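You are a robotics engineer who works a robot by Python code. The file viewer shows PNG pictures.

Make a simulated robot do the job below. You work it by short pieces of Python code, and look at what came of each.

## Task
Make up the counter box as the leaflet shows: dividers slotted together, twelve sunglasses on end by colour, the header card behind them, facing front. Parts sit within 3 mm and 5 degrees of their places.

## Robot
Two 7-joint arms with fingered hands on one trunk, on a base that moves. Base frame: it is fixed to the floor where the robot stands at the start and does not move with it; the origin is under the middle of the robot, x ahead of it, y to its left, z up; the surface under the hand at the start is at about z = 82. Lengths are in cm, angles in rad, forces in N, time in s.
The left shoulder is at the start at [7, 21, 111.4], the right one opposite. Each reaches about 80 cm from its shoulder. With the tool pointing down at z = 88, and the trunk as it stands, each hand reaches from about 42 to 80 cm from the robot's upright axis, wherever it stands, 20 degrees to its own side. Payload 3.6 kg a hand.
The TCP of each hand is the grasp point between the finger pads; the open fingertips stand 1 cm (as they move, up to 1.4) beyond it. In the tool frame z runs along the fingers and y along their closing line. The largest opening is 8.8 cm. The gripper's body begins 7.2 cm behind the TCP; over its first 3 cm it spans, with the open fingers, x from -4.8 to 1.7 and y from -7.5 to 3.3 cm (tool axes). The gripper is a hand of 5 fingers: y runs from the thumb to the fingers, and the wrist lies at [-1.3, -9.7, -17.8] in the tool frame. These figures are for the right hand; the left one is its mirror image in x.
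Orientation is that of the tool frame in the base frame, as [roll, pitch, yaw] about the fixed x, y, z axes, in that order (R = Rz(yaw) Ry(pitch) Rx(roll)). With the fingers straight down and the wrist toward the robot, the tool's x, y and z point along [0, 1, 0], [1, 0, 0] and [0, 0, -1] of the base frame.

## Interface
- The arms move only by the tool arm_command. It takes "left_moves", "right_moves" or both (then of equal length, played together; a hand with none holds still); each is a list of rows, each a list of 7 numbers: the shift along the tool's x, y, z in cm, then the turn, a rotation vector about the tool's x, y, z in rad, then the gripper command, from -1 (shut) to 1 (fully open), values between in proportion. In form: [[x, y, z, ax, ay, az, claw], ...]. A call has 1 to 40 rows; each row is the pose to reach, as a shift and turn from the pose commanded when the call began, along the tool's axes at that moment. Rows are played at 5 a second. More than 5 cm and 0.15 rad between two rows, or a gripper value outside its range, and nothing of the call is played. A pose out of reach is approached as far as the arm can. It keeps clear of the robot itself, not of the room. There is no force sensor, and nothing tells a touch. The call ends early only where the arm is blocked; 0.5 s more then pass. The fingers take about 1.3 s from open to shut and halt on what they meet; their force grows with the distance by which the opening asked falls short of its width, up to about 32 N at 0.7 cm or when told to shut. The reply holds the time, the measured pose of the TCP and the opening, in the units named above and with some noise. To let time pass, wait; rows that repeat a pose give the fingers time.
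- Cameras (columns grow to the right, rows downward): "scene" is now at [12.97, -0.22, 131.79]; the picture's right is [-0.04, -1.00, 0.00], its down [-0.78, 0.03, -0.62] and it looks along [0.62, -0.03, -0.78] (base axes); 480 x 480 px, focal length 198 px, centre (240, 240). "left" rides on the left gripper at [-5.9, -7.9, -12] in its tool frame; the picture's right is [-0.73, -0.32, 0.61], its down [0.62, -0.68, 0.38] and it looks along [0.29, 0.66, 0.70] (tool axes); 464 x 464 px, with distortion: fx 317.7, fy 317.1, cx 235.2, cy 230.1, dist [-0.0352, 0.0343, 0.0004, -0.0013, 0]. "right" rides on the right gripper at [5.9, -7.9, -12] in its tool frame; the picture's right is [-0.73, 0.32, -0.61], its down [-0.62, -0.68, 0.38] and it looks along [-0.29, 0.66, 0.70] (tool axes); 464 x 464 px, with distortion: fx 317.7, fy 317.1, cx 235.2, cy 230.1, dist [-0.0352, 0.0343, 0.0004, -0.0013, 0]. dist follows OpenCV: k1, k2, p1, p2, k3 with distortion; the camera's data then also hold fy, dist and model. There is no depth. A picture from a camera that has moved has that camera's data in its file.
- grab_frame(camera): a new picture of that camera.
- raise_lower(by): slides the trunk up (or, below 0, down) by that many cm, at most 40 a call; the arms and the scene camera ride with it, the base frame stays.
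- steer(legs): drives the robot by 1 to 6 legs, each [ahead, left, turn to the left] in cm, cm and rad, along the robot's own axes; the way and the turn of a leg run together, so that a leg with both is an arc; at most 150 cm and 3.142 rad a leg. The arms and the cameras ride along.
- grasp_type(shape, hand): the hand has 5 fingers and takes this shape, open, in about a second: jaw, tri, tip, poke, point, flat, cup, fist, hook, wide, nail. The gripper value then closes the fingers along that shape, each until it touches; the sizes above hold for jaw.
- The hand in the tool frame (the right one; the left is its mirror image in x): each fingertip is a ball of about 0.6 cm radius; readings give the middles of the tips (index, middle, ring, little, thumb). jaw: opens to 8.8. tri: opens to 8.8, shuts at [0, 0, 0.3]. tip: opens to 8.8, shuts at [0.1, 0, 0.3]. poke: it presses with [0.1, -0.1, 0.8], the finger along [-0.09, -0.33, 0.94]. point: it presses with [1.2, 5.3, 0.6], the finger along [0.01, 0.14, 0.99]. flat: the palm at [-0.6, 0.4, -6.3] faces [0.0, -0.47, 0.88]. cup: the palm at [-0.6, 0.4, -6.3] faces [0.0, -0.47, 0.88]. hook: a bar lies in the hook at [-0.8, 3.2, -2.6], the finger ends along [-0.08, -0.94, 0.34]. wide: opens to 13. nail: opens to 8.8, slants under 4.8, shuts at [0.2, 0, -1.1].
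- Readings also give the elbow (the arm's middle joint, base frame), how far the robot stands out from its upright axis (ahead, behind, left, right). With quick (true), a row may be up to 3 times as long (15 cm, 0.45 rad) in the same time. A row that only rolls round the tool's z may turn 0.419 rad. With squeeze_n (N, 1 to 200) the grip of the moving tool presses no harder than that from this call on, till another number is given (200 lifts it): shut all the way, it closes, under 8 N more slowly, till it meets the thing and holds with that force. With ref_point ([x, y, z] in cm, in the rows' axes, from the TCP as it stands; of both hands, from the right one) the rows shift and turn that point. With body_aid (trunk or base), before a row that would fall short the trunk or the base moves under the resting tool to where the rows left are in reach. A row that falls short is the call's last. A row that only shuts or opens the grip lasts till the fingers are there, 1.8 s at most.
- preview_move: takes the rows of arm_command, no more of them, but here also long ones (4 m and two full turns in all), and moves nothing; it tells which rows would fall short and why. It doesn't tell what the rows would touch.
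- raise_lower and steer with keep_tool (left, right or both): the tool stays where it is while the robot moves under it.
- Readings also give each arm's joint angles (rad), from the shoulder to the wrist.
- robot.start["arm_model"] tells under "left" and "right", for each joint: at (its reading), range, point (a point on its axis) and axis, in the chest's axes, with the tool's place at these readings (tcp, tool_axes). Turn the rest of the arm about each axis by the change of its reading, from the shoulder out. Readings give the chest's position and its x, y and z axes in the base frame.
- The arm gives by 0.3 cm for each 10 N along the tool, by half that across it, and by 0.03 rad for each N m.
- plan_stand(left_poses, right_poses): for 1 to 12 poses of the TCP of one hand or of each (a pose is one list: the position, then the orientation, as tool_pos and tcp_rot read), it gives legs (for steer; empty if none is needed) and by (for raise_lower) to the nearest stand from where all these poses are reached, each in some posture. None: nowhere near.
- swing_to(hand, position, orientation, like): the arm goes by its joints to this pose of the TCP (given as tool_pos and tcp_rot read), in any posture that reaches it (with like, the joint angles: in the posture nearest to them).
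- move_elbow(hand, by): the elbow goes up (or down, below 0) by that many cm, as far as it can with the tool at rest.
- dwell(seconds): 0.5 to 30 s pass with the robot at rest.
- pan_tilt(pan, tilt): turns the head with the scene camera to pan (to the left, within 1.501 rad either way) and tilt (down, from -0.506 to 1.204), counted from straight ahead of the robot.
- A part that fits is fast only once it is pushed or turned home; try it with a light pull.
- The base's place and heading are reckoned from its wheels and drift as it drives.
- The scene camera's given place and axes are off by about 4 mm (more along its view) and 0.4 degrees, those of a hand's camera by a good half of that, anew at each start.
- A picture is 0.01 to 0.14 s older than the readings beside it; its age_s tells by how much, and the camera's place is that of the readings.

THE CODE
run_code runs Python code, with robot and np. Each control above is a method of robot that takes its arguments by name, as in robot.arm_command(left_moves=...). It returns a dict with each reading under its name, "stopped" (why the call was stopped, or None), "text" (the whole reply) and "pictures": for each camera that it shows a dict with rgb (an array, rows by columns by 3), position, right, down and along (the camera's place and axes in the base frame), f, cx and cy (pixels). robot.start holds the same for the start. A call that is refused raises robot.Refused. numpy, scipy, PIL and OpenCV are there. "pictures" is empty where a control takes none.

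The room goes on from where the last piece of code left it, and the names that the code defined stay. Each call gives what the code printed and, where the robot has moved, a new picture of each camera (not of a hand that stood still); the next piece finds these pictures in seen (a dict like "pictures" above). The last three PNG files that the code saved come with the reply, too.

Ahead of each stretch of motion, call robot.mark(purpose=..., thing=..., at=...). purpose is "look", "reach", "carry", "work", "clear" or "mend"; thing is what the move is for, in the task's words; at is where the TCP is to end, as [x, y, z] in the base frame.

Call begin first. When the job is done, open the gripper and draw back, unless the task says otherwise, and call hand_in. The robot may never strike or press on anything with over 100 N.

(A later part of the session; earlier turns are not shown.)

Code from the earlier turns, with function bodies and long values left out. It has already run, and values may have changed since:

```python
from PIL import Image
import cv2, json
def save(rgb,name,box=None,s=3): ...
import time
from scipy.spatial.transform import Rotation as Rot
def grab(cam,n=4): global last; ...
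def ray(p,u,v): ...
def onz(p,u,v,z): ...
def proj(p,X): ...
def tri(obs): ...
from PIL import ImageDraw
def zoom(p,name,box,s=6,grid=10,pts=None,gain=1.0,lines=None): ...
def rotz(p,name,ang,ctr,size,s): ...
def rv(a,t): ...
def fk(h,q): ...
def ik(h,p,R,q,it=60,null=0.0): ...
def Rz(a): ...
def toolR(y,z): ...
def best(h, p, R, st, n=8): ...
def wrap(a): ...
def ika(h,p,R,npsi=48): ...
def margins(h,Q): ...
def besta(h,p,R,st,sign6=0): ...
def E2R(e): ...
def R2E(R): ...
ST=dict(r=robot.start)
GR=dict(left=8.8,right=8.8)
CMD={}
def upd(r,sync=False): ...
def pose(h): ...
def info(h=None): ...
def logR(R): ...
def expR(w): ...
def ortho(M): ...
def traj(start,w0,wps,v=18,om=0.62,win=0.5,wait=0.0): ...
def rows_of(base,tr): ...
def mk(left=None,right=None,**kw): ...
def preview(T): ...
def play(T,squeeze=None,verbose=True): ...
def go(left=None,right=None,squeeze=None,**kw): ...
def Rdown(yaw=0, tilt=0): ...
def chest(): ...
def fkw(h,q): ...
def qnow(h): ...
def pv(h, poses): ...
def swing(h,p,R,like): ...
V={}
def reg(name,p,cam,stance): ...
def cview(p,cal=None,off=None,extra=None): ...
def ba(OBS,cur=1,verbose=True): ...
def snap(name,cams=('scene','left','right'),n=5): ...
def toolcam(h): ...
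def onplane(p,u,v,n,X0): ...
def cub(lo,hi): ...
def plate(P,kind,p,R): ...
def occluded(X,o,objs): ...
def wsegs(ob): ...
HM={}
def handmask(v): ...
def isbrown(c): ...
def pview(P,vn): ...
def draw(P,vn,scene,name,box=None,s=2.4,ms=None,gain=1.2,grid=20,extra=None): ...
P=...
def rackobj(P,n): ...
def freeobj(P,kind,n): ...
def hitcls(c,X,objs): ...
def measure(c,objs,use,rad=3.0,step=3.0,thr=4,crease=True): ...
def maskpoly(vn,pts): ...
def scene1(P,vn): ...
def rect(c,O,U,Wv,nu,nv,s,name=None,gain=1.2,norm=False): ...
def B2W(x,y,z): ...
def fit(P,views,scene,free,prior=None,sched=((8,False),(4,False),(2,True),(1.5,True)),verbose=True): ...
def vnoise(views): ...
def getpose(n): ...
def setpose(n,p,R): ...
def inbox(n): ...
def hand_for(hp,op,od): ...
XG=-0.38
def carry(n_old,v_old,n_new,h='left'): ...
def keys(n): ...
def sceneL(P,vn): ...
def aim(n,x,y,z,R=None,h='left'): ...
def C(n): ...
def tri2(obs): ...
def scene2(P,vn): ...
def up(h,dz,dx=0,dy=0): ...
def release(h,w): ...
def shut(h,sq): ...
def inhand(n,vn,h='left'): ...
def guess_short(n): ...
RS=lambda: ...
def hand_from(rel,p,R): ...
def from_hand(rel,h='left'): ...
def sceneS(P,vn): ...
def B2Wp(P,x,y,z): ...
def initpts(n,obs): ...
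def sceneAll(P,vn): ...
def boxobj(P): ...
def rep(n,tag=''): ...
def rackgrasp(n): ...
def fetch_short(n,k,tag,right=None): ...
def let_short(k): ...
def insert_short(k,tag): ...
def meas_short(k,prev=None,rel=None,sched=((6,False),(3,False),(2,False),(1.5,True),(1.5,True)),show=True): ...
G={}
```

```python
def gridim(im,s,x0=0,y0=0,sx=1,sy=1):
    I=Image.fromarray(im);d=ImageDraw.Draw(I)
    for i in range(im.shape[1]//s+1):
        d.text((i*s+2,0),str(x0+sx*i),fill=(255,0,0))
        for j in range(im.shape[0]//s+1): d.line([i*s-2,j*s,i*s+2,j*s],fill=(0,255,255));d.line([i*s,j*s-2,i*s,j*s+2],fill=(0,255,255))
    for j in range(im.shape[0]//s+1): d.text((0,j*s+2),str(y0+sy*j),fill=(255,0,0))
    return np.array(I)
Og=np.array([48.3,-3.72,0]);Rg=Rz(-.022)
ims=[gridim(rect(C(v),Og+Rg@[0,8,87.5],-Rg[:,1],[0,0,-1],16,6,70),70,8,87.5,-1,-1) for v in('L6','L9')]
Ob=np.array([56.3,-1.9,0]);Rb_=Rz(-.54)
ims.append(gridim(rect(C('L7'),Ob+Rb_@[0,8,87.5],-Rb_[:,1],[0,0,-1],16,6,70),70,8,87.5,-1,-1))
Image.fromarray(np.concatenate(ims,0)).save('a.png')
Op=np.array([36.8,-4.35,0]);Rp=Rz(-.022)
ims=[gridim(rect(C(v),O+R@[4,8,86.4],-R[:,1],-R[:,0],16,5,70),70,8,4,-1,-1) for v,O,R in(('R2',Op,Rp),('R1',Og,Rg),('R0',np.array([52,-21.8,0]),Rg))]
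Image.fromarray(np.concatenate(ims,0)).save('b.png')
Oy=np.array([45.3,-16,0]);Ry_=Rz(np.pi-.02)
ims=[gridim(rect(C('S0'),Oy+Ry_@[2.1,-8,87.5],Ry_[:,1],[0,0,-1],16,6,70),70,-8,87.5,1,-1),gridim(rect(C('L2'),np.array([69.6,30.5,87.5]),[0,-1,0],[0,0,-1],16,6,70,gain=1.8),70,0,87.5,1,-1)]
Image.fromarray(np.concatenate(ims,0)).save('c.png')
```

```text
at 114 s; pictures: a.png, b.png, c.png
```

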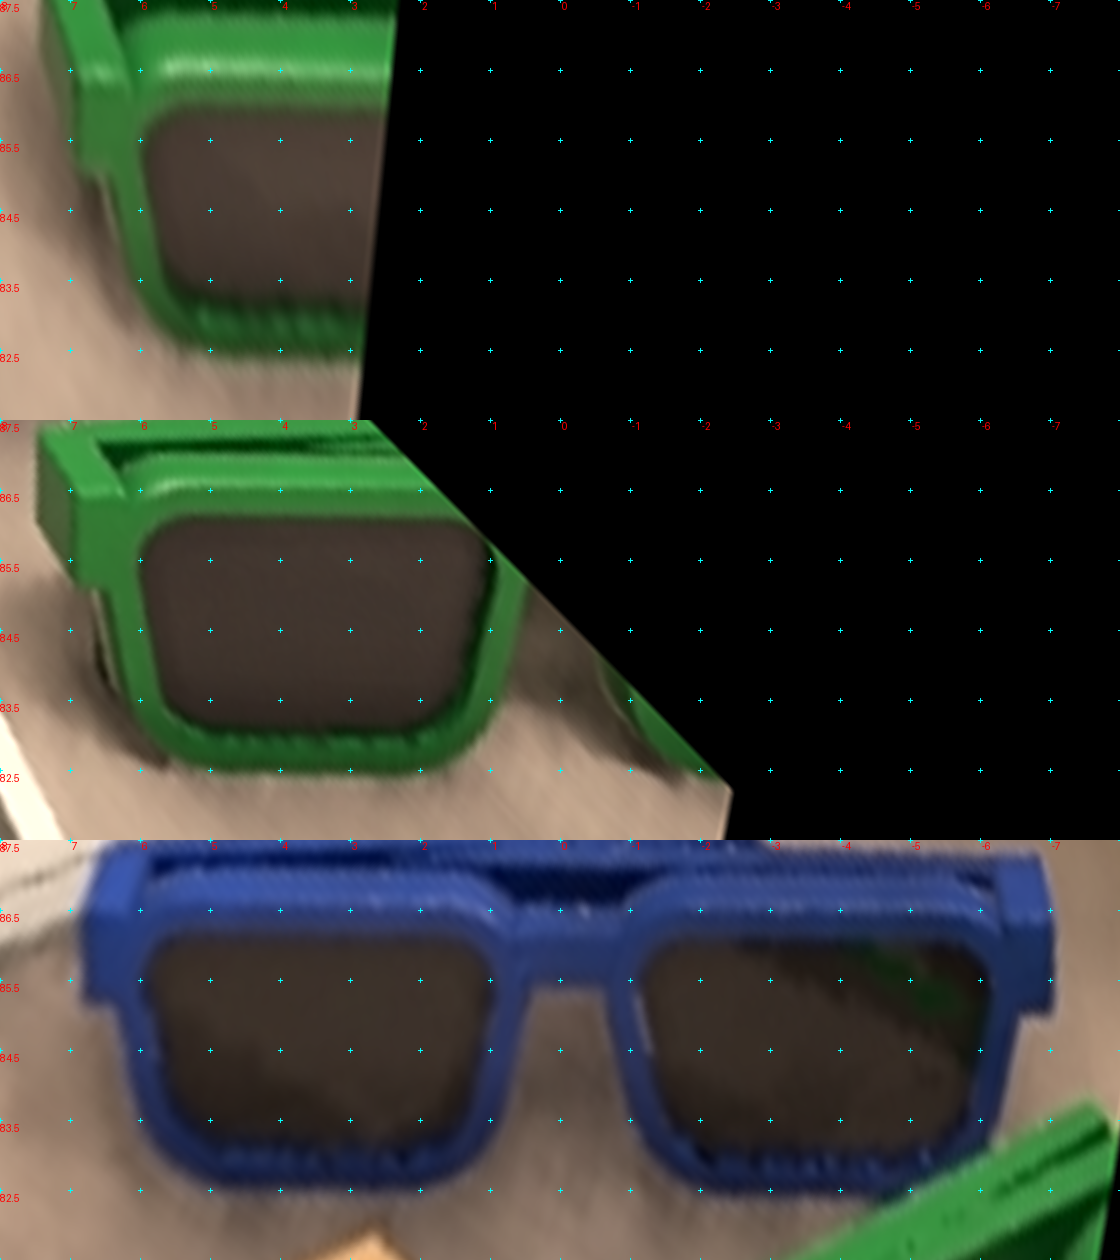

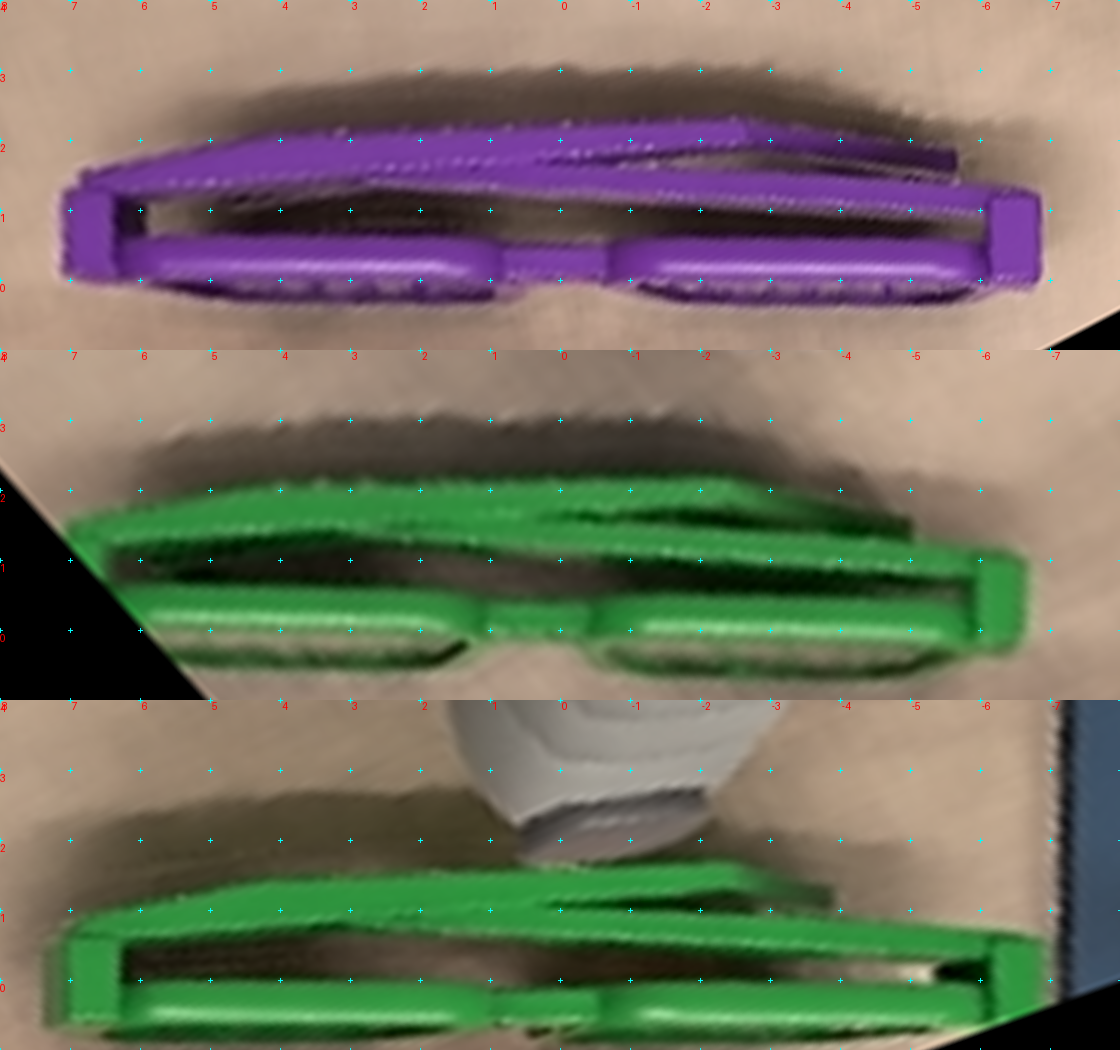

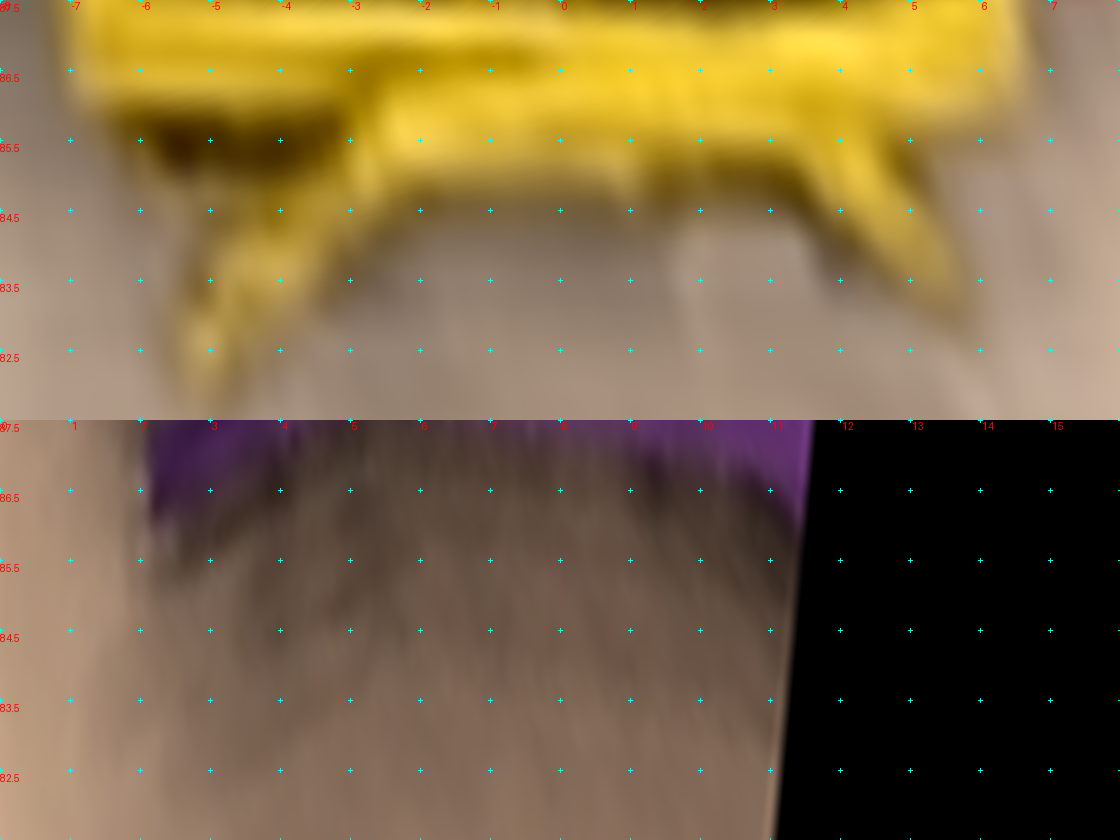

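```python
GS=dict(gL=6.9,gH=4.15,rw=.42,rt=.58,ez0=2.65,ez1=3.95,ex=1.25,tz=3.3,th=.45,tt=.17,ax0=1.3,ax1=1.85,ax2=2.15,ax3=2.35,ay2=-2.7,ay3=-5.5,bx0=1.1,bx2=1.55,bx3=1.7,tipz=.2,tiph=.25)
def rrect(y0b,y1b,y0t,y1t,z0,z1,r,n=4):
    pts=[]
    for (cy,cz,a0) in ((y1t-r,z1-r,0),(y0t+r,z1-r,90),(y0b+r*1.2,z0+r*1.2,180),(y1b-r*1.2,z0+r*1.2,270)):
        rr=r if a0<180 else r*1.2
        for a in np.radians(np.linspace(a0,a0+90,n)): pts.append((cy+rr*np.cos(a),cz+rr*np.sin(a)))
    return np.array(pts)
def gparts(g=None):
    g=g or GS; rims=[];lens=[];back=[]
    out=rrect(.85,6.15,.45,6.5,0,g['gH'],1.05);w=g['rw'];inn=rrect(.85+w,6.15-w,.45+w,6.5-w,w,g['gH']-w,1.05-w)
    for s in(1,-1):
        n=len(out)
        for i in range(n):
            j=(i+1)%n; q=[out[i],out[j],inn[j],inn[i]]; m=[(out[i]+inn[i])/2,(out[j]+inn[j])/2]
            rims.append([[x,s*a,b] for x in(.12,g['rt']-.12) for a,b in q]+[[x,s*a,b] for x in(0,g['rt']) for a,b in m])
        lens.append([[.29,s*a,b] for a,b in inn])
    def bx(lo,hi): return [[x,y,z] for x in(lo[0],hi[0]) for y in(lo[1],hi[1]) for z in(lo[2],hi[2])]
    ends=[bx((0,s*6.25,g['ez0']),(g['ex'],s*g['gL'],g['ez1'])) for s in(1,-1)]+[bx((.03,-.7,2.95),(.52,.7,3.85))]
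    def bar(a,b,ha,hb):
        a=np.array(a);b=np.array(b);d=(b-a)*[0,1,1];d/=np.linalg.norm(d);u=np.array([0,-d[2],d[1]])
        return [p+sx*np.array([g['tt'],0,0])+su*h*u for p,h in((a,ha),(b,hb)) for sx in(-1,1) for su in(-1,1)]
    z,h=g['tz'],g['th']
    back=[bar((g['ax0'],6.7,z),(g['ax1'],4.3,z),h,h),bar((g['ax1'],4.3,z),(g['ax2'],g['ay2'],z),h,h*.8),bar((g['ax2'],g['ay2']+.15,z),(g['ax3'],g['ay3'],g['tipz']),h*.8,g['tiph']),
          bar((g['bx0'],-6.6,z),(g['bx2'],-g['ay2'],z),h,h*.8),bar((g['bx2'],-g['ay2']-.15,z),(g['bx3'],-g['ay3'],g['tipz']),h*.8,g['tiph'])]
    return dict(rims=np.array(rims,float),lens=np.array(lens,float),ends=np.array(ends,float),back=np.array(back,float))
GP=gparts()
def grender(c,p,R,roi,parts=None,ss=3):
    parts=parts or GP; x0,y0,x1,y1=roi; im=np.zeros(((y1-y0)*ss,(x1-x0)*ss),'uint8')
    def dr(k,val):
        U=proj(c,parts[k]@R.T+p);U=(((U-[x0,y0]+.5)*ss-.5)*16).clip(-1e6,1e6).astype('int32')
        for u in U: cv2.fillConvexPoly(im,cv2.convexHull(u),val,cv2.LINE_8,4)
    front=(c['position']-p)@R[:,0]<.29
    if front: dr('back',255);dr('ends',255);dr('rims',255);dr('lens',0)
    else: dr('rims',255);dr('lens',0);dr('ends',255);dr('back',255)
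    # rim parts on the camera's side of the lens stay visible
    Q=parts['rims'].copy();Q[...,0]=np.minimum(Q[...,0],.29) if front else np.maximum(Q[...,0],.29)
    U=proj(c,Q@R.T+p);U=(((U-[x0,y0]+.5)*ss-.5)*16).clip(-1e6,1e6).astype('int32')
    for u in U: cv2.fillConvexPoly(im,cv2.convexHull(u),255,cv2.LINE_8,4)
    return cv2.resize(im,(x1-x0,y1-y0),interpolation=cv2.INTER_AREA).astype('float32')/255
HUE=dict(red=(2,9),orange=(19,9),yellow=(48,11),green=(128,35),blue=(224,16),purple=(274,24))
def colmask(c,col):
    if ('cm_'+col) in V.get(c.get('name'),{}): return V[c['name']]['cm_'+col]
    im=np.clip(c['rgb'],0,255).astype('float32')/255; h,s,v=np.moveaxis(cv2.cvtColor(im,cv2.COLOR_RGB2HSV),2,0)
    h0,w=HUE[col]; dh=np.abs((h-h0+180)%360-180); s0,s1={'orange':(.52,.76),'yellow':(.45,.72),'red':(.42,.72),'green':(.2,.5),'blue':(.2,.52),'purple':(.2,.5)}[col]
    return np.clip((s-s0)/(s1-s0),0,1)*np.clip((w*1.5-dh)/(w*.5),0,1)*np.clip((v-.1)/.08,0,1)
def groi(c,p,R,m=14):
    X=np.concatenate([GP[k].reshape(-1,3) for k in GP])@R.T+p; X=X[(X-c['position'])@c['along']>2]
    if not len(X): return None
    U=proj(c,X);H_,W_=c['rgb'].shape[:2]
    r=(int(max(0,U[:,0].min()-m)),int(max(0,U[:,1].min()-m)),int(min(W_,U[:,0].max()+m)),int(min(H_,U[:,1].max()+m)))
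    return r if r[2]-r[0]>6 and r[3]-r[1]>6 else None
def gfit(views,col,p,R,dof='table',sig=(5,2.5,1.2,.8),prior=None,masks=None,verbose=True):
    """silhouette fit; dof table: x,y,yaw ; free: 6"""
    p=np.array(p,float);R=np.array(R);p00,R00=p.copy(),R.copy();Cs=[C(v) if isinstance(v,str) else v for v in views];Ms=[colmask(c,col) for c in Cs]
    Ws=[~(handmask(c)|c.get('gmask',False)) for c in Cs]
    if masks is not None: Ws=[w&~m for w,m in zip(Ws,masks)]
    idx=[0,1,5] if dof=='table' else list(range(6)); ctr=np.array([1,0,2.6]); sd=np.array(prior or [1,1,1,.3,.3,.3])[idx]
    def app(p,R,d):
        x=np.zeros(6);x[idx]=d;Q=expR(x[3:]);c0=p+R@ctr;return c0+x[:3]-Q@R@ctr,Q@R
    for sg in sig:
        for it in range(3):
            rois=[groi(c,p,R,int(4+2*sg)) for c in Cs]
            def res(p,R):
                o=[]
                for c,M,W,roi in zip(Cs,Ms,Ws,rois):
                    if roi is None: continue
                    x0,y0,x1,y1=roi;s_=sg if c['cam']!='scene' else max(.7,sg/2.5)
                    o.append(cv2.GaussianBlur((grender(c,p,R,roi)-M[y0:y1,x0:x1])*W[y0:y1,x0:x1].astype('float32'),(0,0),s_).ravel())
                return np.concatenate(o)
            r=res(p,R);J=[]
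            for k in range(len(idx)):
                e=np.zeros(len(idx));e[k]=(.04 if idx[k]<3 else .008)*max(1,sg/2);J.append((res(*app(p,R,e))-res(*app(p,R,-e)))/(2*e[k]))
            J=np.array(J).T;x=np.r_[p+R@ctr-p00-R00@ctr,logR(R@R00.T)][idx]
            Hs=J.T@J+np.diag(1/sd**2);d=-np.linalg.solve(Hs,J.T@r+x/sd**2);p,R=app(p,R,d)
            if np.abs(d/np.array([1,1,1,.2,.2,.2])[idx]).max()<.01: break
    if verbose: print(col,p.round(2),logR(R).round(3),'res',round(float(np.abs(r).sum()/sum(M[ro[1]:ro[3],ro[0]:ro[2]].sum() for M,ro in zip(Ms,rois) if ro)),2),'sd',np.sqrt(np.diag(np.linalg.inv(Hs))).round(3))
    return p,R
def gshow(items,name,size=520,gain=1.2,cols=2,m=14):
    tiles=[]
    for v,p,R in items:
        c=C(v) if isinstance(v,str) else v;roi=groi(c,p,R,m)
        T=np.zeros((size,size,3),'uint8')
        if roi:
            x0,y0,x1,y1=roi;s=size/max(x1-x0,y1-y0);wh=(int((x1-x0)*s),int((y1-y0)*s))
            im=np.clip(cv2.resize(c['rgb'][y0:y1,x0:x1].astype('float32'),wh,interpolation=cv2.INTER_CUBIC)*gain,0,255).astype('uint8')
            mk_=(cv2.resize(grender(c,p,R,roi),wh,interpolation=cv2.INTER_CUBIC)>.5).astype('uint8')
            cs,_=cv2.findContours(mk_,cv2.RETR_LIST,cv2.CHAIN_APPROX_NONE);cv2.drawContours(im,cs,-1,(0,255,255),1);T[:wh[1],:wh[0]]=im
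        tiles.append(T)
    while len(tiles)%cols: tiles.append(tiles[0]*0)
    Image.fromarray(np.concatenate([np.concatenate(tiles[i:i+cols],1) for i in range(0,len(tiles),cols)],0)).save(name)
ZT=82.48
GL={}
t=time.time()
GL['purpleA']=gfit(['R2','R27','S0'],'purple',[36.8,-4.35,ZT],Rz(-.02),'free')
GL['greenA']=gfit(['R2','R27','L7','L9','L6','R1','S0'],'green',[48.3,-3.72,ZT],Rz(-.02),'free')
GL['blueA']=gfit(['L7','L9','L6','R1','R0','S0'],'blue',[56.3,-1.9,ZT],Rz(-.54),'free')
GL['yellowB']=gfit(['R27','R1','S0'],'yellow',[45.3,-16,ZT],Rz(np.pi),'free');print(time.time()-t)
gshow([('R2',*GL['purpleA']),('L9',*GL['greenA']),('L7',*GL['blueA']),('R1',*GL['yellowB']),('R27',*GL['yellowB']),('R1',*GL['greenA'])],'a.png',size=460,cols=3)
```

```text
purple [36.99 -4.02 82.13] [ 0.073 -0.02  -0.015] res 0.26 sd [0.007 0.015 0.034 0.007 0.002 0.002]
green [48.23 -3.8  82.34] [ 0.008 -0.002 -0.037] res 0.21 sd [0.008 0.008 0.014 0.003 0.003 0.002]
blue [56.39 -2.02 82.31] [ 0.    -0.004 -0.557] res 0.24 sd [0.007 0.007 0.01  0.003 0.003 0.002]
yellow [ 45.4  -16.21  81.88] [0.04  0.054 3.13 ] res 0.25 sd [0.011 0.019 0.034 0.008 0.004 0.003]
4.036364793777466
at 114 s; pictures: a.png
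```

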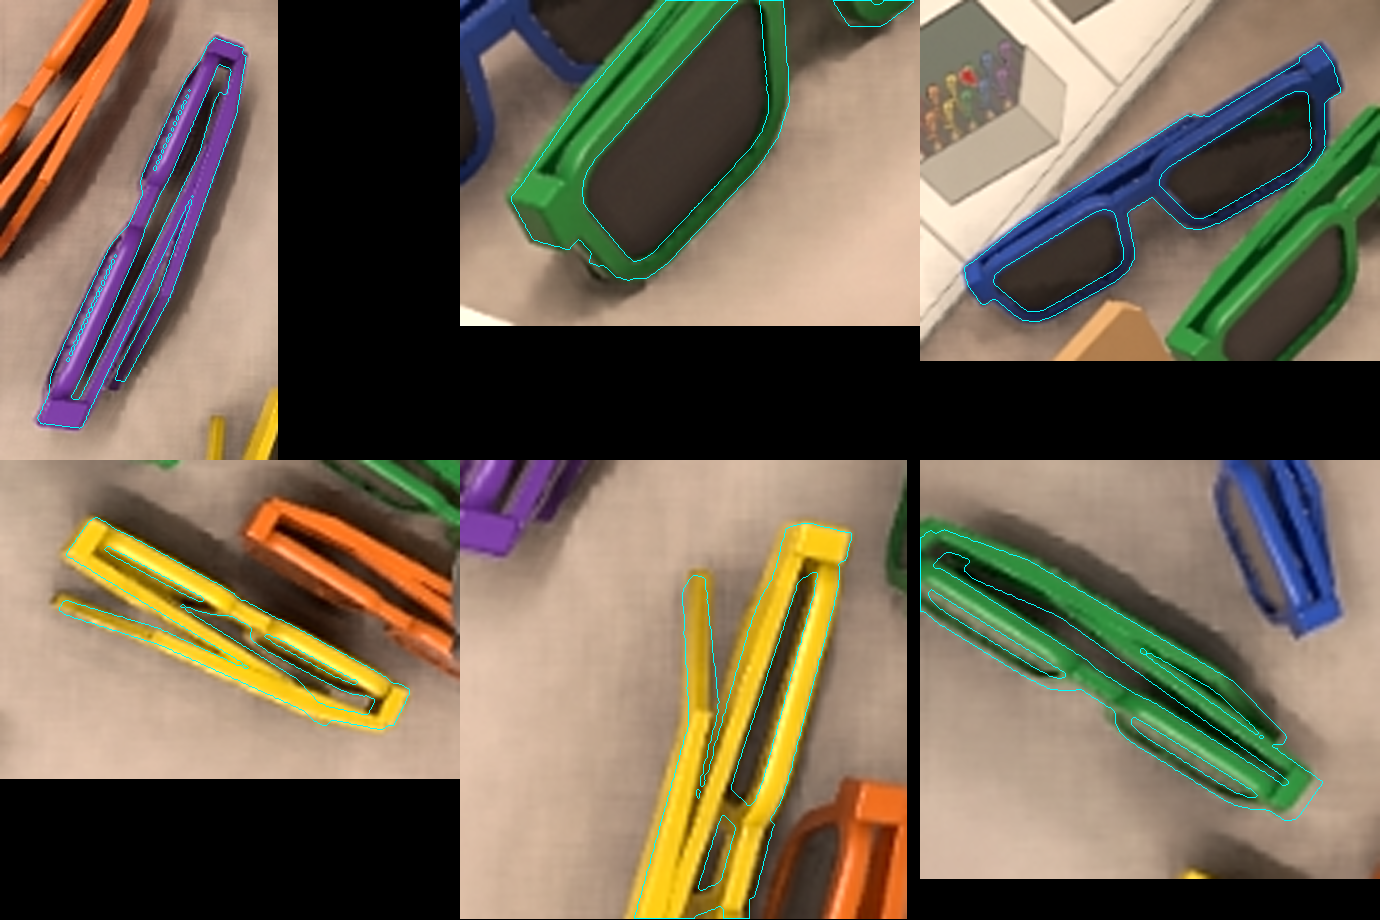

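```python
ZT=82.35
for n,col,vs,p,w in [('purpleA','purple',['R2','R27','S0','L18'],(36.95,-4.3),-.02),('greenA','green',['R2','R27','L7','L9','L6','R1'],(48.25,-3.8),-.035),('blueA','blue',['L7','L9','L6','R1','R0'],(56.4,-2),-.556),
   ('yellowB','yellow',['R27','R1','S0'],(45.3,-16),np.pi),('orangeA','orange',['R2','R27','S0','L18','L11'],(31.6,-1.3),-.08),('orangeB','orange',['R27','R1','R0','S0'],(47.6,-21.2),-.03),
   ('greenB','green',['R27','R1','R0','S0'],(51.6,-21.7),-.03),('yellowA','yellow',['R1','R0','S0'],(58.3,-22.3),-.08),('blueB','blue',['S0','S1','L18','L11'],(32.3,-22),.17),
   ('redA','red',['L2','L1','L0','R1'],(75.5,23),-.04),('purpleB','purple',['L2','R1'],(72,23),np.pi)]:
    print(n,end=' ');GL[n]=gfit(vs,col,[*p,ZT],Rz(w))
gshow([('R27',*GL['orangeA']),('R1',*GL['orangeB']),('R0',*GL['greenB']),('R0',*GL['yellowA']),('L18',*GL['blueB']),('L2',*GL['redA']),('L2',*GL['purpleB']),('R1',*GL['purpleB']),('R27',*GL['yellowB'])],'a.png',size=400,cols=3)
print('leaflet TL',tri2(dict(S0=(187.7,112.3),S1=(209,147),R1=(127,41),L1=(347.5,46))),'TR',tri2(dict(S0=(327.7,111.7),S1=(318,146.5))))
print('leaflet2 TL',tri2(dict(S0=(356,113),S1=(337.3,146.3))),onz(C('S1'),325,221.5,ZT),onz(C('S1'),419,222,ZT),onz(C('S1'),437,222,ZT))
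```

```text
purpleA purple [36.89 -4.21 82.35] [ 0.     0.    -0.026] res 0.3 sd [0.004 0.014 0.001]
greenA green [48.23 -3.82 82.35] [ 0.     0.    -0.039] res 0.2 sd [0.005 0.008 0.001]
blueA blue [56.36 -2.01 82.35] [ 0.     0.    -0.556] res 0.23 sd [0.006 0.007 0.001]
yellowB yellow [ 45.37 -16.08  82.35] [-0.    -0.    -3.136] res 0.28 sd [0.007 0.018 0.002]
orangeA orange [31.81 -1.4  82.35] [ 0.     0.    -0.115] res 0.43 sd [0.004 0.017 0.001]
orangeB orange [ 47.24 -21.29  82.35] [ 0.     0.    -0.004] res 0.42 sd [0.009 0.017 0.002]
greenB green [ 51.46 -21.83  82.35] [ 0.     0.    -0.021] res 0.21 sd [0.007 0.018 0.002]
yellowA yellow [ 57.8  -22.38  82.35] [ 0.     0.    -0.131] res 0.21 sd [0.014 0.026 0.003]
blueB blue [ 32.34 -22.16  82.35] [0.    0.    0.108] res 0.39 sd [0.014 0.041 0.003]
redA red [75.36 23.02 82.35] [ 0.     0.    -0.055] res 0.3 sd [0.01  0.016 0.003]
purpleB purple [72.82 22.33 82.35] [0.    0.    3.022] res 0.41 sd [0.011 0.026 0.003]
leaflet TL (array([ 79.35917553,  12.57486288, 108.8649512 ]), [array([-0.1, -0.2]), array([-0.1, -0.3]), array([-0.2,  1.5]), array([-0.2,  0.2])]) TR (array([ 78.43227562, -29.17139084, 109.01727955]), [array([0.4, 0. ]), array([-0.3, -0. ])])
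leaflet2 TL (array([ 78.54945698, -37.38876975, 108.74943983]), [array([-1.4, -0.6]), array([1.1, 0.5])]) [ 64.00558939 -36.87292996  82.35      ] [ 62.54313476 -78.95999931  82.35      ] [ 62.31995645 -87.08775574  82.35      ]
at 114 s; pictures: a.png
```

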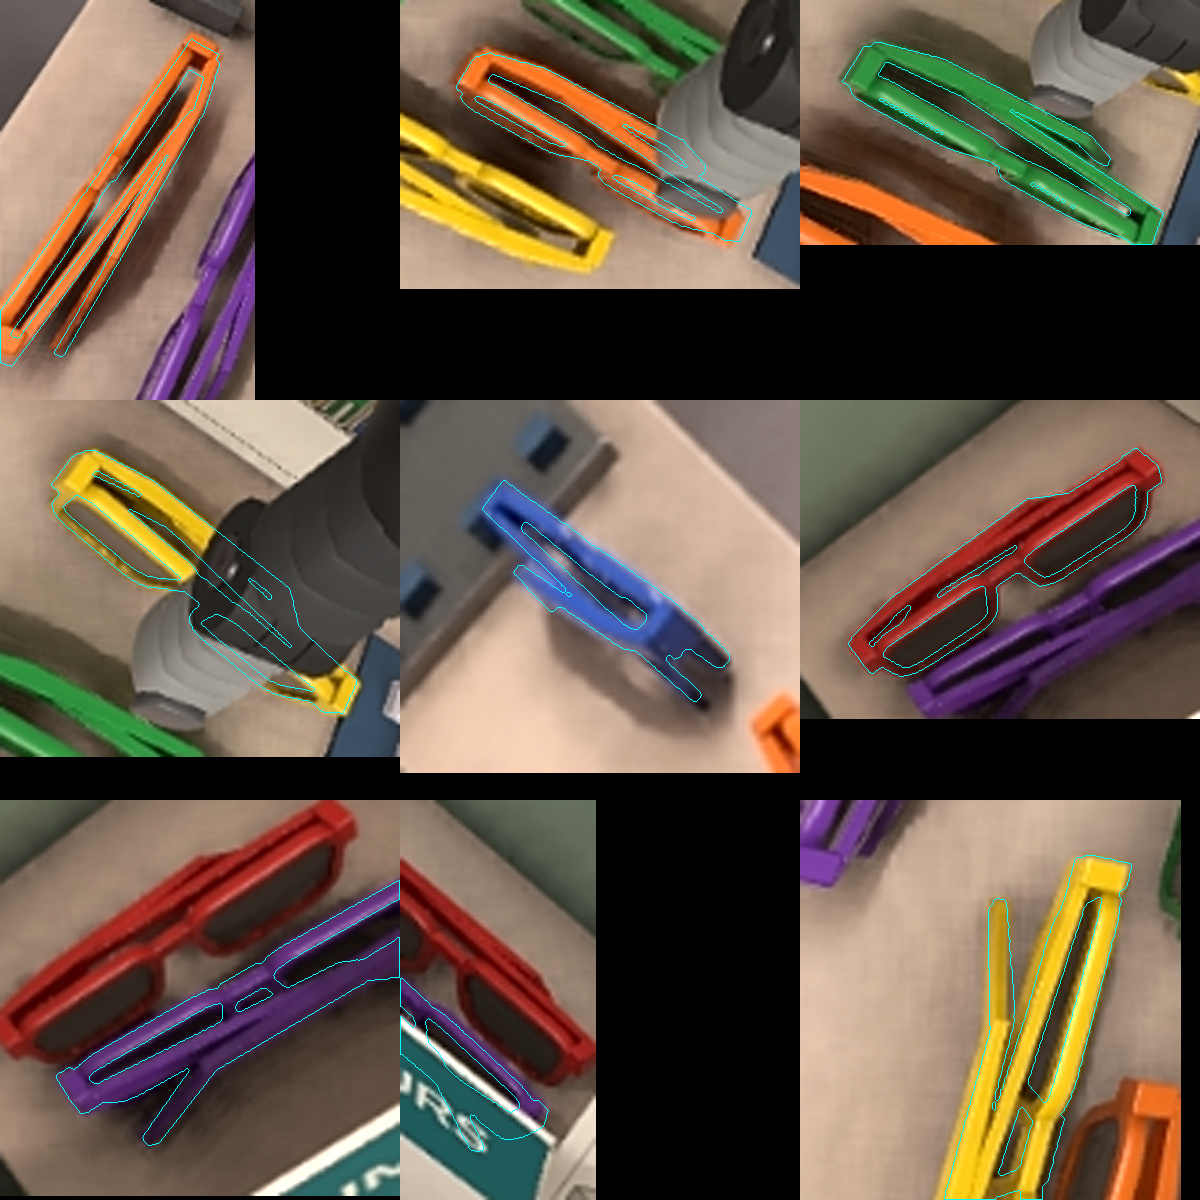

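```python
def hsph(h,w,shape='jaw'):
    s=1 if h=='right' else -1; a=w/2; L=[]
    for i,(x,xm,dz) in enumerate([(.5,.9,0),(-.9,-.8,0),(-2.3,-2.4,-.2),(-3.6,-4,-1.4)]):
        aa=a if (shape=='jaw' or i<2) else -1
        L+=[(x,aa+.55,.3+dz-(1.5 if aa<0 else 0),.6),(x,min(aa+1.7,5.2),-.6+dz-(1 if aa<0 else 0),.72),(x,min(aa+2.7,5.3),-2.8+dz*.6,.85),((x+xm)/2,(min(aa+2.7,5.3)+2.3)/2,-5,.9),(xm,2.3,-7,1.1)]
    L+=[(0,-a-.6,.3,.62),(.05,-min(a+1.1,5.1),-.7,.8),(.1,-min(a+1.6,5.2),-1.7,.92),(.1,-min(a+2.3,5.2),-3.6,1.05),(0,-min(a+3.1,5.2),-5.8,1.5),(-.3,-4.2,-8.3,2.1)]
    L+=[(0,.8,-8.3,2),(-2.8,.8,-8.3,2),(-.3,-2,-10.5,2.4),(-2.5,-2,-10.5,2.4),(-1.3,-6.3,-13.3,4.3),(-1.3,-9.7,-17.8,5.6),(6.3,-8.7,-13,2.6),(3.3,-7.5,-13,1.5)]
    L=np.array(L,float);L[:,0]*=s;return L
def wsph(h,p,R,w,shape='jaw',elbow=None):
    L=hsph(h,w,shape);S=np.c_[L[:,:3]@R.T+p,L[:,3]]
    if elbow is not None:
        W=S[-3,:3];S=np.r_[S,np.c_[np.linspace(W,elbow,7)[1:],np.full(6,5.3)]]
    return S
def obst():
    o={'table':(np.array([57,-60,0]),Rz(-.025),[-28.3,-100,78],[28,94,ZT]),
       'box':(np.array([P['bx'],P['by'],0]),Rz(P['bw']),[-5.9,-11,82],[5.9,11,92.8]),
       'boxfill':(np.array([P['bx'],P['by'],0]),Rz(P['bw']),[-5.3,-10.4,92],[4.6,10.4,96.7]),
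       'rack':(np.array([54.6,19.6,0]),Rz(-.025),[-8.5,-11.5,82],[8.5,11.5,85]),
       'header':(np.array([61.2,19.7,0]),Rz(-.025),[-.45,-10.5,82],[.3,10.5,102.8]),
       'wall':(np.array([85.5,20,0]),Rz(-.025),[0,-200,0],[10,200,250])}
    Rl=Rz(-.025)@rv([0,1,0],np.arctan2(13.7,26.6))
    for k,(x,y) in enumerate([(65.2,-8.4),(63.7,-58),(62.3,-108)]): o[f'leaf{k}']=(np.array([x,y,ZT]),Rl,[0,-21,0],[1,21,30])
    return o
def envdist(S,skip=()):
    best=(99,'')
    for n,(o,R,lo,hi) in OB.items():
        if n in skip: continue
        X=(S[:,:3]-o)@R; q=np.maximum(np.array(lo)-X,X-np.array(hi)); d=np.linalg.norm(np.maximum(q,0),axis=1)+np.minimum(q.max(1),0)-S[:,3]
        if d.min()<best[0]: best=(round(float(d.min()),2),f'{n}:{d.argmin()}')
    return best
OB=obst()
def sdist(A,B): return float((np.linalg.norm(A[:,None,:3]-B[None,:,:3],axis=2)-A[:,None,3]-B[None,:,3]).min())
def gsph(p,R):
    X=np.array([(x,y,z,r) for y in np.linspace(-6,6,9) for x,z,r in((1.1,3.1,1.3),(1.1,1.2,1.3))]);return np.c_[X[:,:3]@R.T+p,X[:,3]]
def gh(g,rel): return g[0]+g[1]@rel[0],g[1]@rel[1]     # hand pose from glasses pose and grasp (given in the glasses' frame)
def hg(hp,rel): R=hp[1]@rel[1].T; return hp[0]-R@rel[0],R
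def g_top(gy,flip=False,x=None): return np.array([x if x is not None else (1.1 if gy>-3 else .75),gy,3.6]),toolR([-1 if flip else 1,0,0],[0,0,-1])
def g_end(h,gy=6.45,gz=3.15): return np.array([.8,gy,gz]),toolR([-1 if h=='left' else 1,0,0],[0,-1,0])
RBOX=lambda: Rz(P['bw'])@np.array([[0,0,1],[1,0,0],[0,1,0.]])
def cell(col,row,z=82.82):
    Y=(2.5-['red','orange','yellow','green','blue','purple'].index(col))*3.6; Y=np.clip(Y,-9.0,9.0); X=XG+(2.67 if row=='back' else -2.69)
    return B2W(X-2.075,Y-1.22,z+6.9),RBOX()
def branch(h,p,R,st):
    Rb=Rz(st[2]); o=np.array([st[0]+.25,st[1]+.1,st[3]])
    Q,E,W=ika(h,Rb.T@(np.array(p,float)-o),Rb.T@R,36)
    if len(Q)==0: return -9,None,None
    m=margins(h,Q); m[(Q[:,5]>-.05)|(Q[:,1]>1.5)]=-9; m=np.minimum(m,-Q[:,5]+.1)
    i=m.argmax(); return float(m[i]),Q[i],Rb@E[i]+o
def ang(A,B): return float(np.linalg.norm(cv2.Rodrigues(A.T@B)[0]))
def search_ho(h1,rel1,h2,rel2,g0,g1,st,n=2500,box=((30,50),(-12,14),(98,118)),seed=0):
    rg=np.random.default_rng(seed);out=[];a=gh(g0,rel1);b=gh(g1,rel2)
    def cost(p,R):
        g=(p-R@[1,3,3],R);A=gh(g,rel1);B=gh(g,rel2)
        m1,q1,e1=branch(h1,*A,st)
        if m1<.1: return 50-m1,None
        m2,q2,e2=branch(h2,*B,st)
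        if m2<.1: return 30-m2,None
        S1_,S2_=wsph(h1,*A,2,elbow=e1),wsph(h2,*B,3,elbow=e2); ed=min(envdist(S1_)[0],envdist(S2_)[0],envdist(gsph(*g))[0]); ad=sdist(S1_[-9:],S2_[-9:])
        t1=max(ang(a[1],A[1])/.62,np.linalg.norm(a[0]-A[0])/18);t2=max(ang(b[1],B[1])/.62,np.linalg.norm(b[0]+[0,0,11]-B[0])/18)
        c=t1+t2+.3*abs(t1-t2)+.01*(np.linalg.norm(a[0]-A[0])+np.linalg.norm(b[0]-B[0]))+8*(max(0,.5-m1)+max(0,.5-m2))+max(0,6-ed)*.6+max(0,8-ad)*.5
        return c,(g,round(m1,2),round(m2,2),q1.round(2),q2.round(2),round(ed,1),round(ad,1),round(t1,1),round(t2,1))
    lo,hi=np.array(box,float).T;best=(99,None);bp=bR=None
    for i in range(n):
        if i<n//2 or bp is None: p=rg.uniform(lo,hi);R=Rot.random(random_state=rg.integers(1<<30)).as_matrix()
        else:
            s=rg.choice([1,.4,.15]);p=np.clip(bp+rg.normal(0,4*s,3),lo,hi);R=expR(rg.normal(0,.3*s,3))@bR
        c,d=cost(p,R)
        if c<best[0]: best=(c,d);bp,bR=p,R
    return best
print(ST['r']['chest position']);STN=(-8.6,3.9,0,127)
t=time.time()
c,d=search_ho('right',g_top(0),'left',g_end('left'),(np.array([46,-12,ZT]),np.eye(3)),cell('yellow','back'),STN);print(c,d,time.time()-t);HO=d[0]
c,d=search_ho('right',g_top(-2,True),'left',g_end('left'),GL['yellowB'],cell('yellow','back'),STN);print(c,d);HOr=d[0]
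```

```text
[-8.46, 3.92, 125.52]
3.7469541428864135 ((array([39.05827246,  0.52607375, 97.82990474]), array([[ 0.67898198, -0.37317065,  0.63223977],
       [ 0.68242258,  0.63835362, -0.3560956 ],
       [-0.27070812,  0.6732372 ,  0.68809069]])), 0.51, 0.57, array([ 1.46,  0.57, -1.81,  1.33,  2.35, -0.9 , -0.05]), array([ 1.11,  0.74, -1.35,  1.71,  2.29, -0.8 , -2.08]), 6.4, 20.0, 1.7, 1.7) 17.401796340942383
6.374117816250191 ((array([ 53.20397451,  13.60789059, 109.45679327]), array([[-0.48753574, -0.87247915, -0.03300043],
       [ 0.55465779, -0.28030645, -0.78344306],
       [ 0.6742875 , -0.40026044,  0.62058678]])), 0.51, 0.5, array([ 1.9 ,  0.11, -2.04,  1.14,  1.98, -0.9 ,  2.15]), array([ 0.25,  0.17, -0.7 ,  2.01, -0.66, -0.91, -1.64]), 6.8, 18.6, 2.2, 3.3)
at 114 s; pictures: none, as the robot has not moved
```

```python
SH=dict(left='jaw',right='jaw')
def stance():
    r=ST['r'];x,y,a=r['robot x, y, heading'];c=r['chest position'];return (c[0]-.25,c[1]-.1,a,c[2])
def check(T,held=None,skip=(),step=1):
    n=len(next(iter(T.values())));st=stance();out={}
    def note(k,v,i):
        v,w=v if isinstance(v,tuple) else (round(v,2),'')
        if k not in out or v<out[k][0]: out[k]=(v,w,i)
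    for i in range(0,n,step):
        S={}
        for h in('left','right'):
            p,R,w=T[h][i] if h in T else (*CMD[h],GR[h]); m,q,e=branch(h,p,R,st)
            S[h]=wsph(h,p,R,max(w,1.5),SH[h],e)
            if h in T: note(h+' env',envdist(S[h],skip),i);note(h+' margin',m,i)
        note('hands',sdist(S['left'],S['right']),i)
        for h,rel in (held or {}).items():
            p,R,w=T[h][i] if h in T else (*CMD[h],0);Sg=gsph(*hg((p,R),rel));note('glasses env',envdist(Sg,skip),i);note('glasses-other hand',sdist(Sg,S['left' if h=='right' else 'right']),i)
    print(n,'rows',out)
def shape(h,s):
    r=upd(robot.grasp_type(shape=s,hand=h));SH[h]=s;GR[h]=8.8;print(h,r[h+'_fingertips'],r[h+'_width'])
def back(hp,d): return hp[0]-hp[1][:,2]*d,hp[1]
def W_(hp,**k): return dict(p=hp[0],R=hp[1],**k)
HO=(HO[0]+[0,-1,1],HO[1])
preL=back(gh(HO,g_end('left')),4.5)
T=mk(left=[dict(p=up('left',5),v=10),W_((preL[0]+[0,6,1],preL[1]))]);check(T,skip=('boxfill',));preview(T);play(T)
shape('left','tri');shape('right','tri')
snap('28')
zoom(V['L28'],'a.png',(0,0,464,464),2.3,grid=20); zoom(V['R28'],'b.png',(0,0,464,464),2.3,grid=20)
```

```text
13 rows {'left env': (-0.94, 'box:20', 0), 'left margin': (0.41, '', 3), 'hands': (11.61, '', 12)}
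13 rows: every row is in reach
left fingertips at the last pose, as now bent (base frame): [[36.4, 11.0, 109.0], [37.3, 10.5, 109.9], [38.0, 10.2, 111.1], [38.4, 10.3, 112.8], [38.6, 12.7, 108.6]]
left at [ 37.46  11.93 109.18] err [-0.05 -0.01  0.03] [ 0.007  0.002 -0.002] w 1.5 q [1.23, 1.0, -1.32, 1.86, 2.44, -0.92, -2.07]
left [[-0.71, 4.97, 0.2], [0.8, 4.89, 0.32], [2.08, -0.55, -4.51], [2.97, -0.69, -4.9], [0.09, -4.97, 0.1]] 8.13
right [[0.76, 4.93, 0.22], [-0.68, 4.95, 0.29], [-2.17, -0.6, -4.25], [-3.11, -0.74, -4.73], [0.02, -4.99, 0.13]] 8.64
at 118 s; pictures: scene, left, a.png, b.png
```

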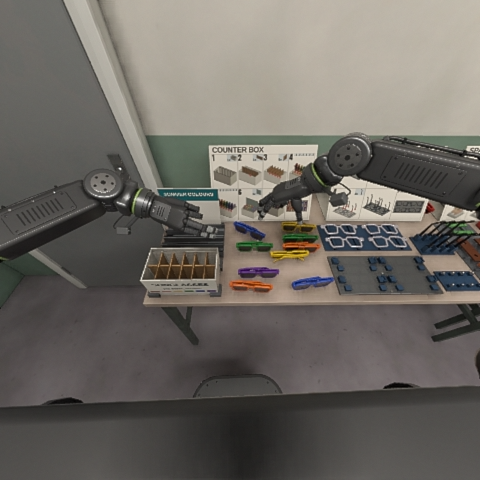

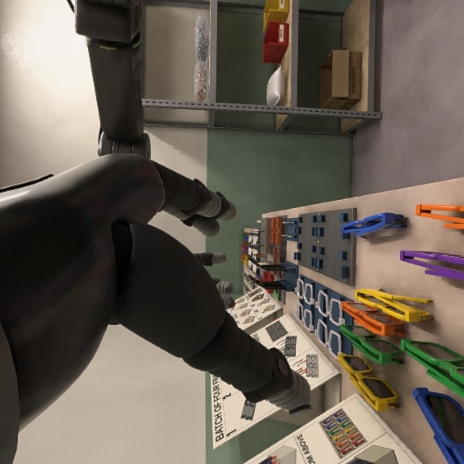

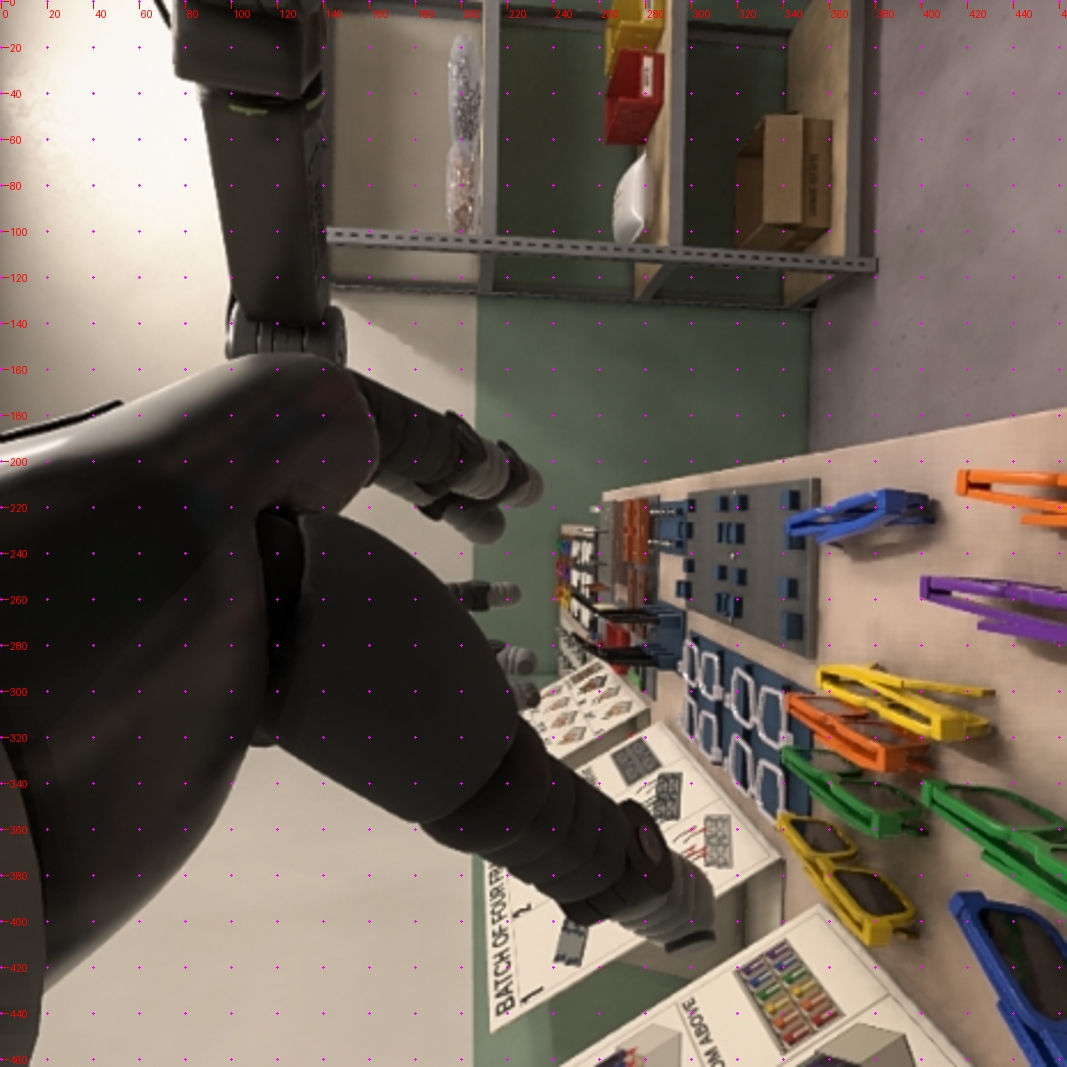

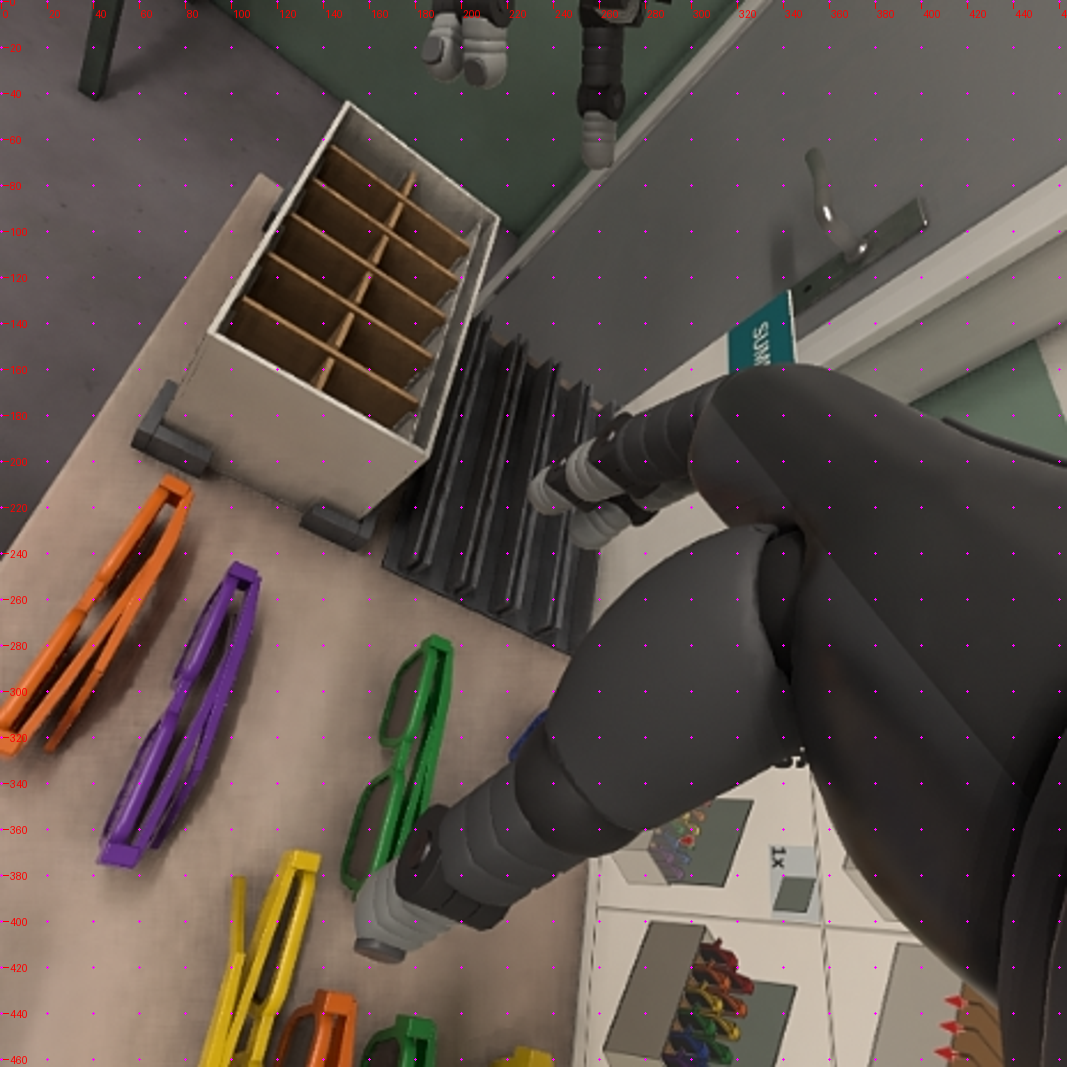

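```python
def hsph(h,w,shape='jaw'):
    s=1 if h=='right' else -1; a=w/2; L=[]
    for i,(x,xm,dz) in enumerate([(.7,.9,0),(-.75,-.8,0),(-2.3,-2.4,-.2),(-3.6,-4,-1.4)]):
        if shape=='jaw' or i<2: L+=[(x,aa,z,r) for aa,z,r in((a+.55,.3+dz,.6),(min(a+1.7,5.2),-.6+dz,.72),(min(a+2.7,5.3),-2.8+dz*.6,.85),((min(a+2.7,5.3)+2.3)/2,-5,.9))]+[(xm,2.3,-7,1.1)]
        else: L+=[(x,-.6,-4.4,.6),(x,-.3,-2.8,.72),(x,2,-2.4,.85),(x,2.2,-4.8,.9),(xm,2.3,-7,1.1)]
    L+=[(0,-a-.6,.3,.62),(.05,-min(a+1.1,5.1),-.7,.8),(.1,-min(a+1.6,5.2),-1.7,.92),(.1,-min(a+2.3,5.2),-3.6,1.05),(0,-min(a+3.1,5.2),-5.8,1.5),(-.3,-4.2,-8.3,2.1)]
    L+=[(0,.8,-8.3,2),(-2.8,.8,-8.3,2),(-.3,-2,-10.5,2.4),(-2.5,-2,-10.5,2.4),(-1.3,-6.3,-13.3,4.3),(-1.3,-9.7,-17.8,5.6),(6.3,-8.7,-13,2.6),(3.3,-7.5,-13,1.5)]
    L=np.array(L,float);L[:,0]*=s;return L
def g_top(gy,flip=False,x=None): return np.array([x if x is not None else (1.12 if gy>-3 else .75),gy,3.68]),toolR([-1 if flip else 1,0,0],[0,0,-1])
def gtaskmask(c,h,pad=.25):
    p,R=c['pose_'+h];tips=c['tips_'+h];w=abs(tips[0][1]-tips[4][1])-1.1;S=wsph(h,p,R,w,SH[h])
    m=np.zeros(c['rgb'].shape[:2],'uint8')
    for x,y,z,r in S:
        d=(np.array([x,y,z])-c['position'])@c['along']
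        if d<r+1.5: continue
        u,v=proj(c,[x,y,z])
        if abs(u)<3000 and abs(v)<3000: cv2.circle(m,(int(u),int(v)),int(c['f']*(r+pad)/d),1,-1)
    return m>0
def greymask(c):
    im=np.clip(c['rgb'],0,255).astype('float32')/255; s=cv2.cvtColor(im,cv2.COLOR_RGB2HSV)[...,1]
    return cv2.dilate(((s<.2)|(im.max(2)<.1)).astype('uint8'),np.ones((3,3),'uint8'))>0
def handmask(v):
    m=np.zeros(v['rgb'].shape[:2],bool)
    if 'pose_left' not in v: return m if v['cam']=='scene' else HM[v['cam'],'open']
    if v['cam']!='scene':
        m=np.zeros((464,464),'uint8');cv2.fillPoly(m,[np.array([(0,182),(50,170),(110,148),(148,152),(168,180),(165,225),(215,270),(212,320),(110,322),(20,436),(20,464),(0,464)],'int32')],1);m=m>0
        if v['cam']=='right': m=np.roll(m[:,::-1],3,1)
    return m|((gtaskmask(v,'left',.35)|gtaskmask(v,'right',.35))&greymask(v))
cur=dict(name='orangeA',col='orange',row='back',rel=g_top(0))
gp=gh(GL['orangeA'],cur['rel'])
robot.mark(purpose='reach',thing='orange sunglasses',at=gp[0].tolist())
T=mk(right=[W_(back(gp,8),w=3.5),W_(back(gp,3.5),v=10)]);check(T);preview(T);play(T)
snap('29',n=4);print(ST['r']['right_fingertips'])
g=gfit(['R29','L29'],'orange',*GL['orangeA']);gshow([('R29',*g),('L29',*g)],'a.png',size=600)
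```

```text
17 rows {'right env': (6.26, 'table:20', 16), 'right margin': (0.13, '', 14), 'hands': (6.61, '', 12)}
17 rows: every row is in reach
right fingertips at the last pose, as now bent (base frame): [[37.9, -1.4, 89.3], [37.8, -2.8, 89.2], [32.1, -3.5, 93.7], [31.9, -4.5, 94.3], [28.0, -1.0, 89.4]]
right at [32.9  -1.33 89.47] err [-0.02  0.19 -0.06] [0.    0.004 0.004] w 3.44 q [1.56, 0.35, -2.24, 2.12, 0.58, -1.36, 2.23]
[[0.73, 2.25, 0.28], [-0.67, 2.33, 0.38], [-2.18, -0.58, -4.61], [-3.0, -0.66, -5.2], [-0.01, -2.37, 0.31]]
orange [31.87 -0.97 82.35] [ 0.     0.    -0.111] res 0.24 sd [0.004 0.008 0.001]
at 123 s; pictures: scene, right, a.png
```

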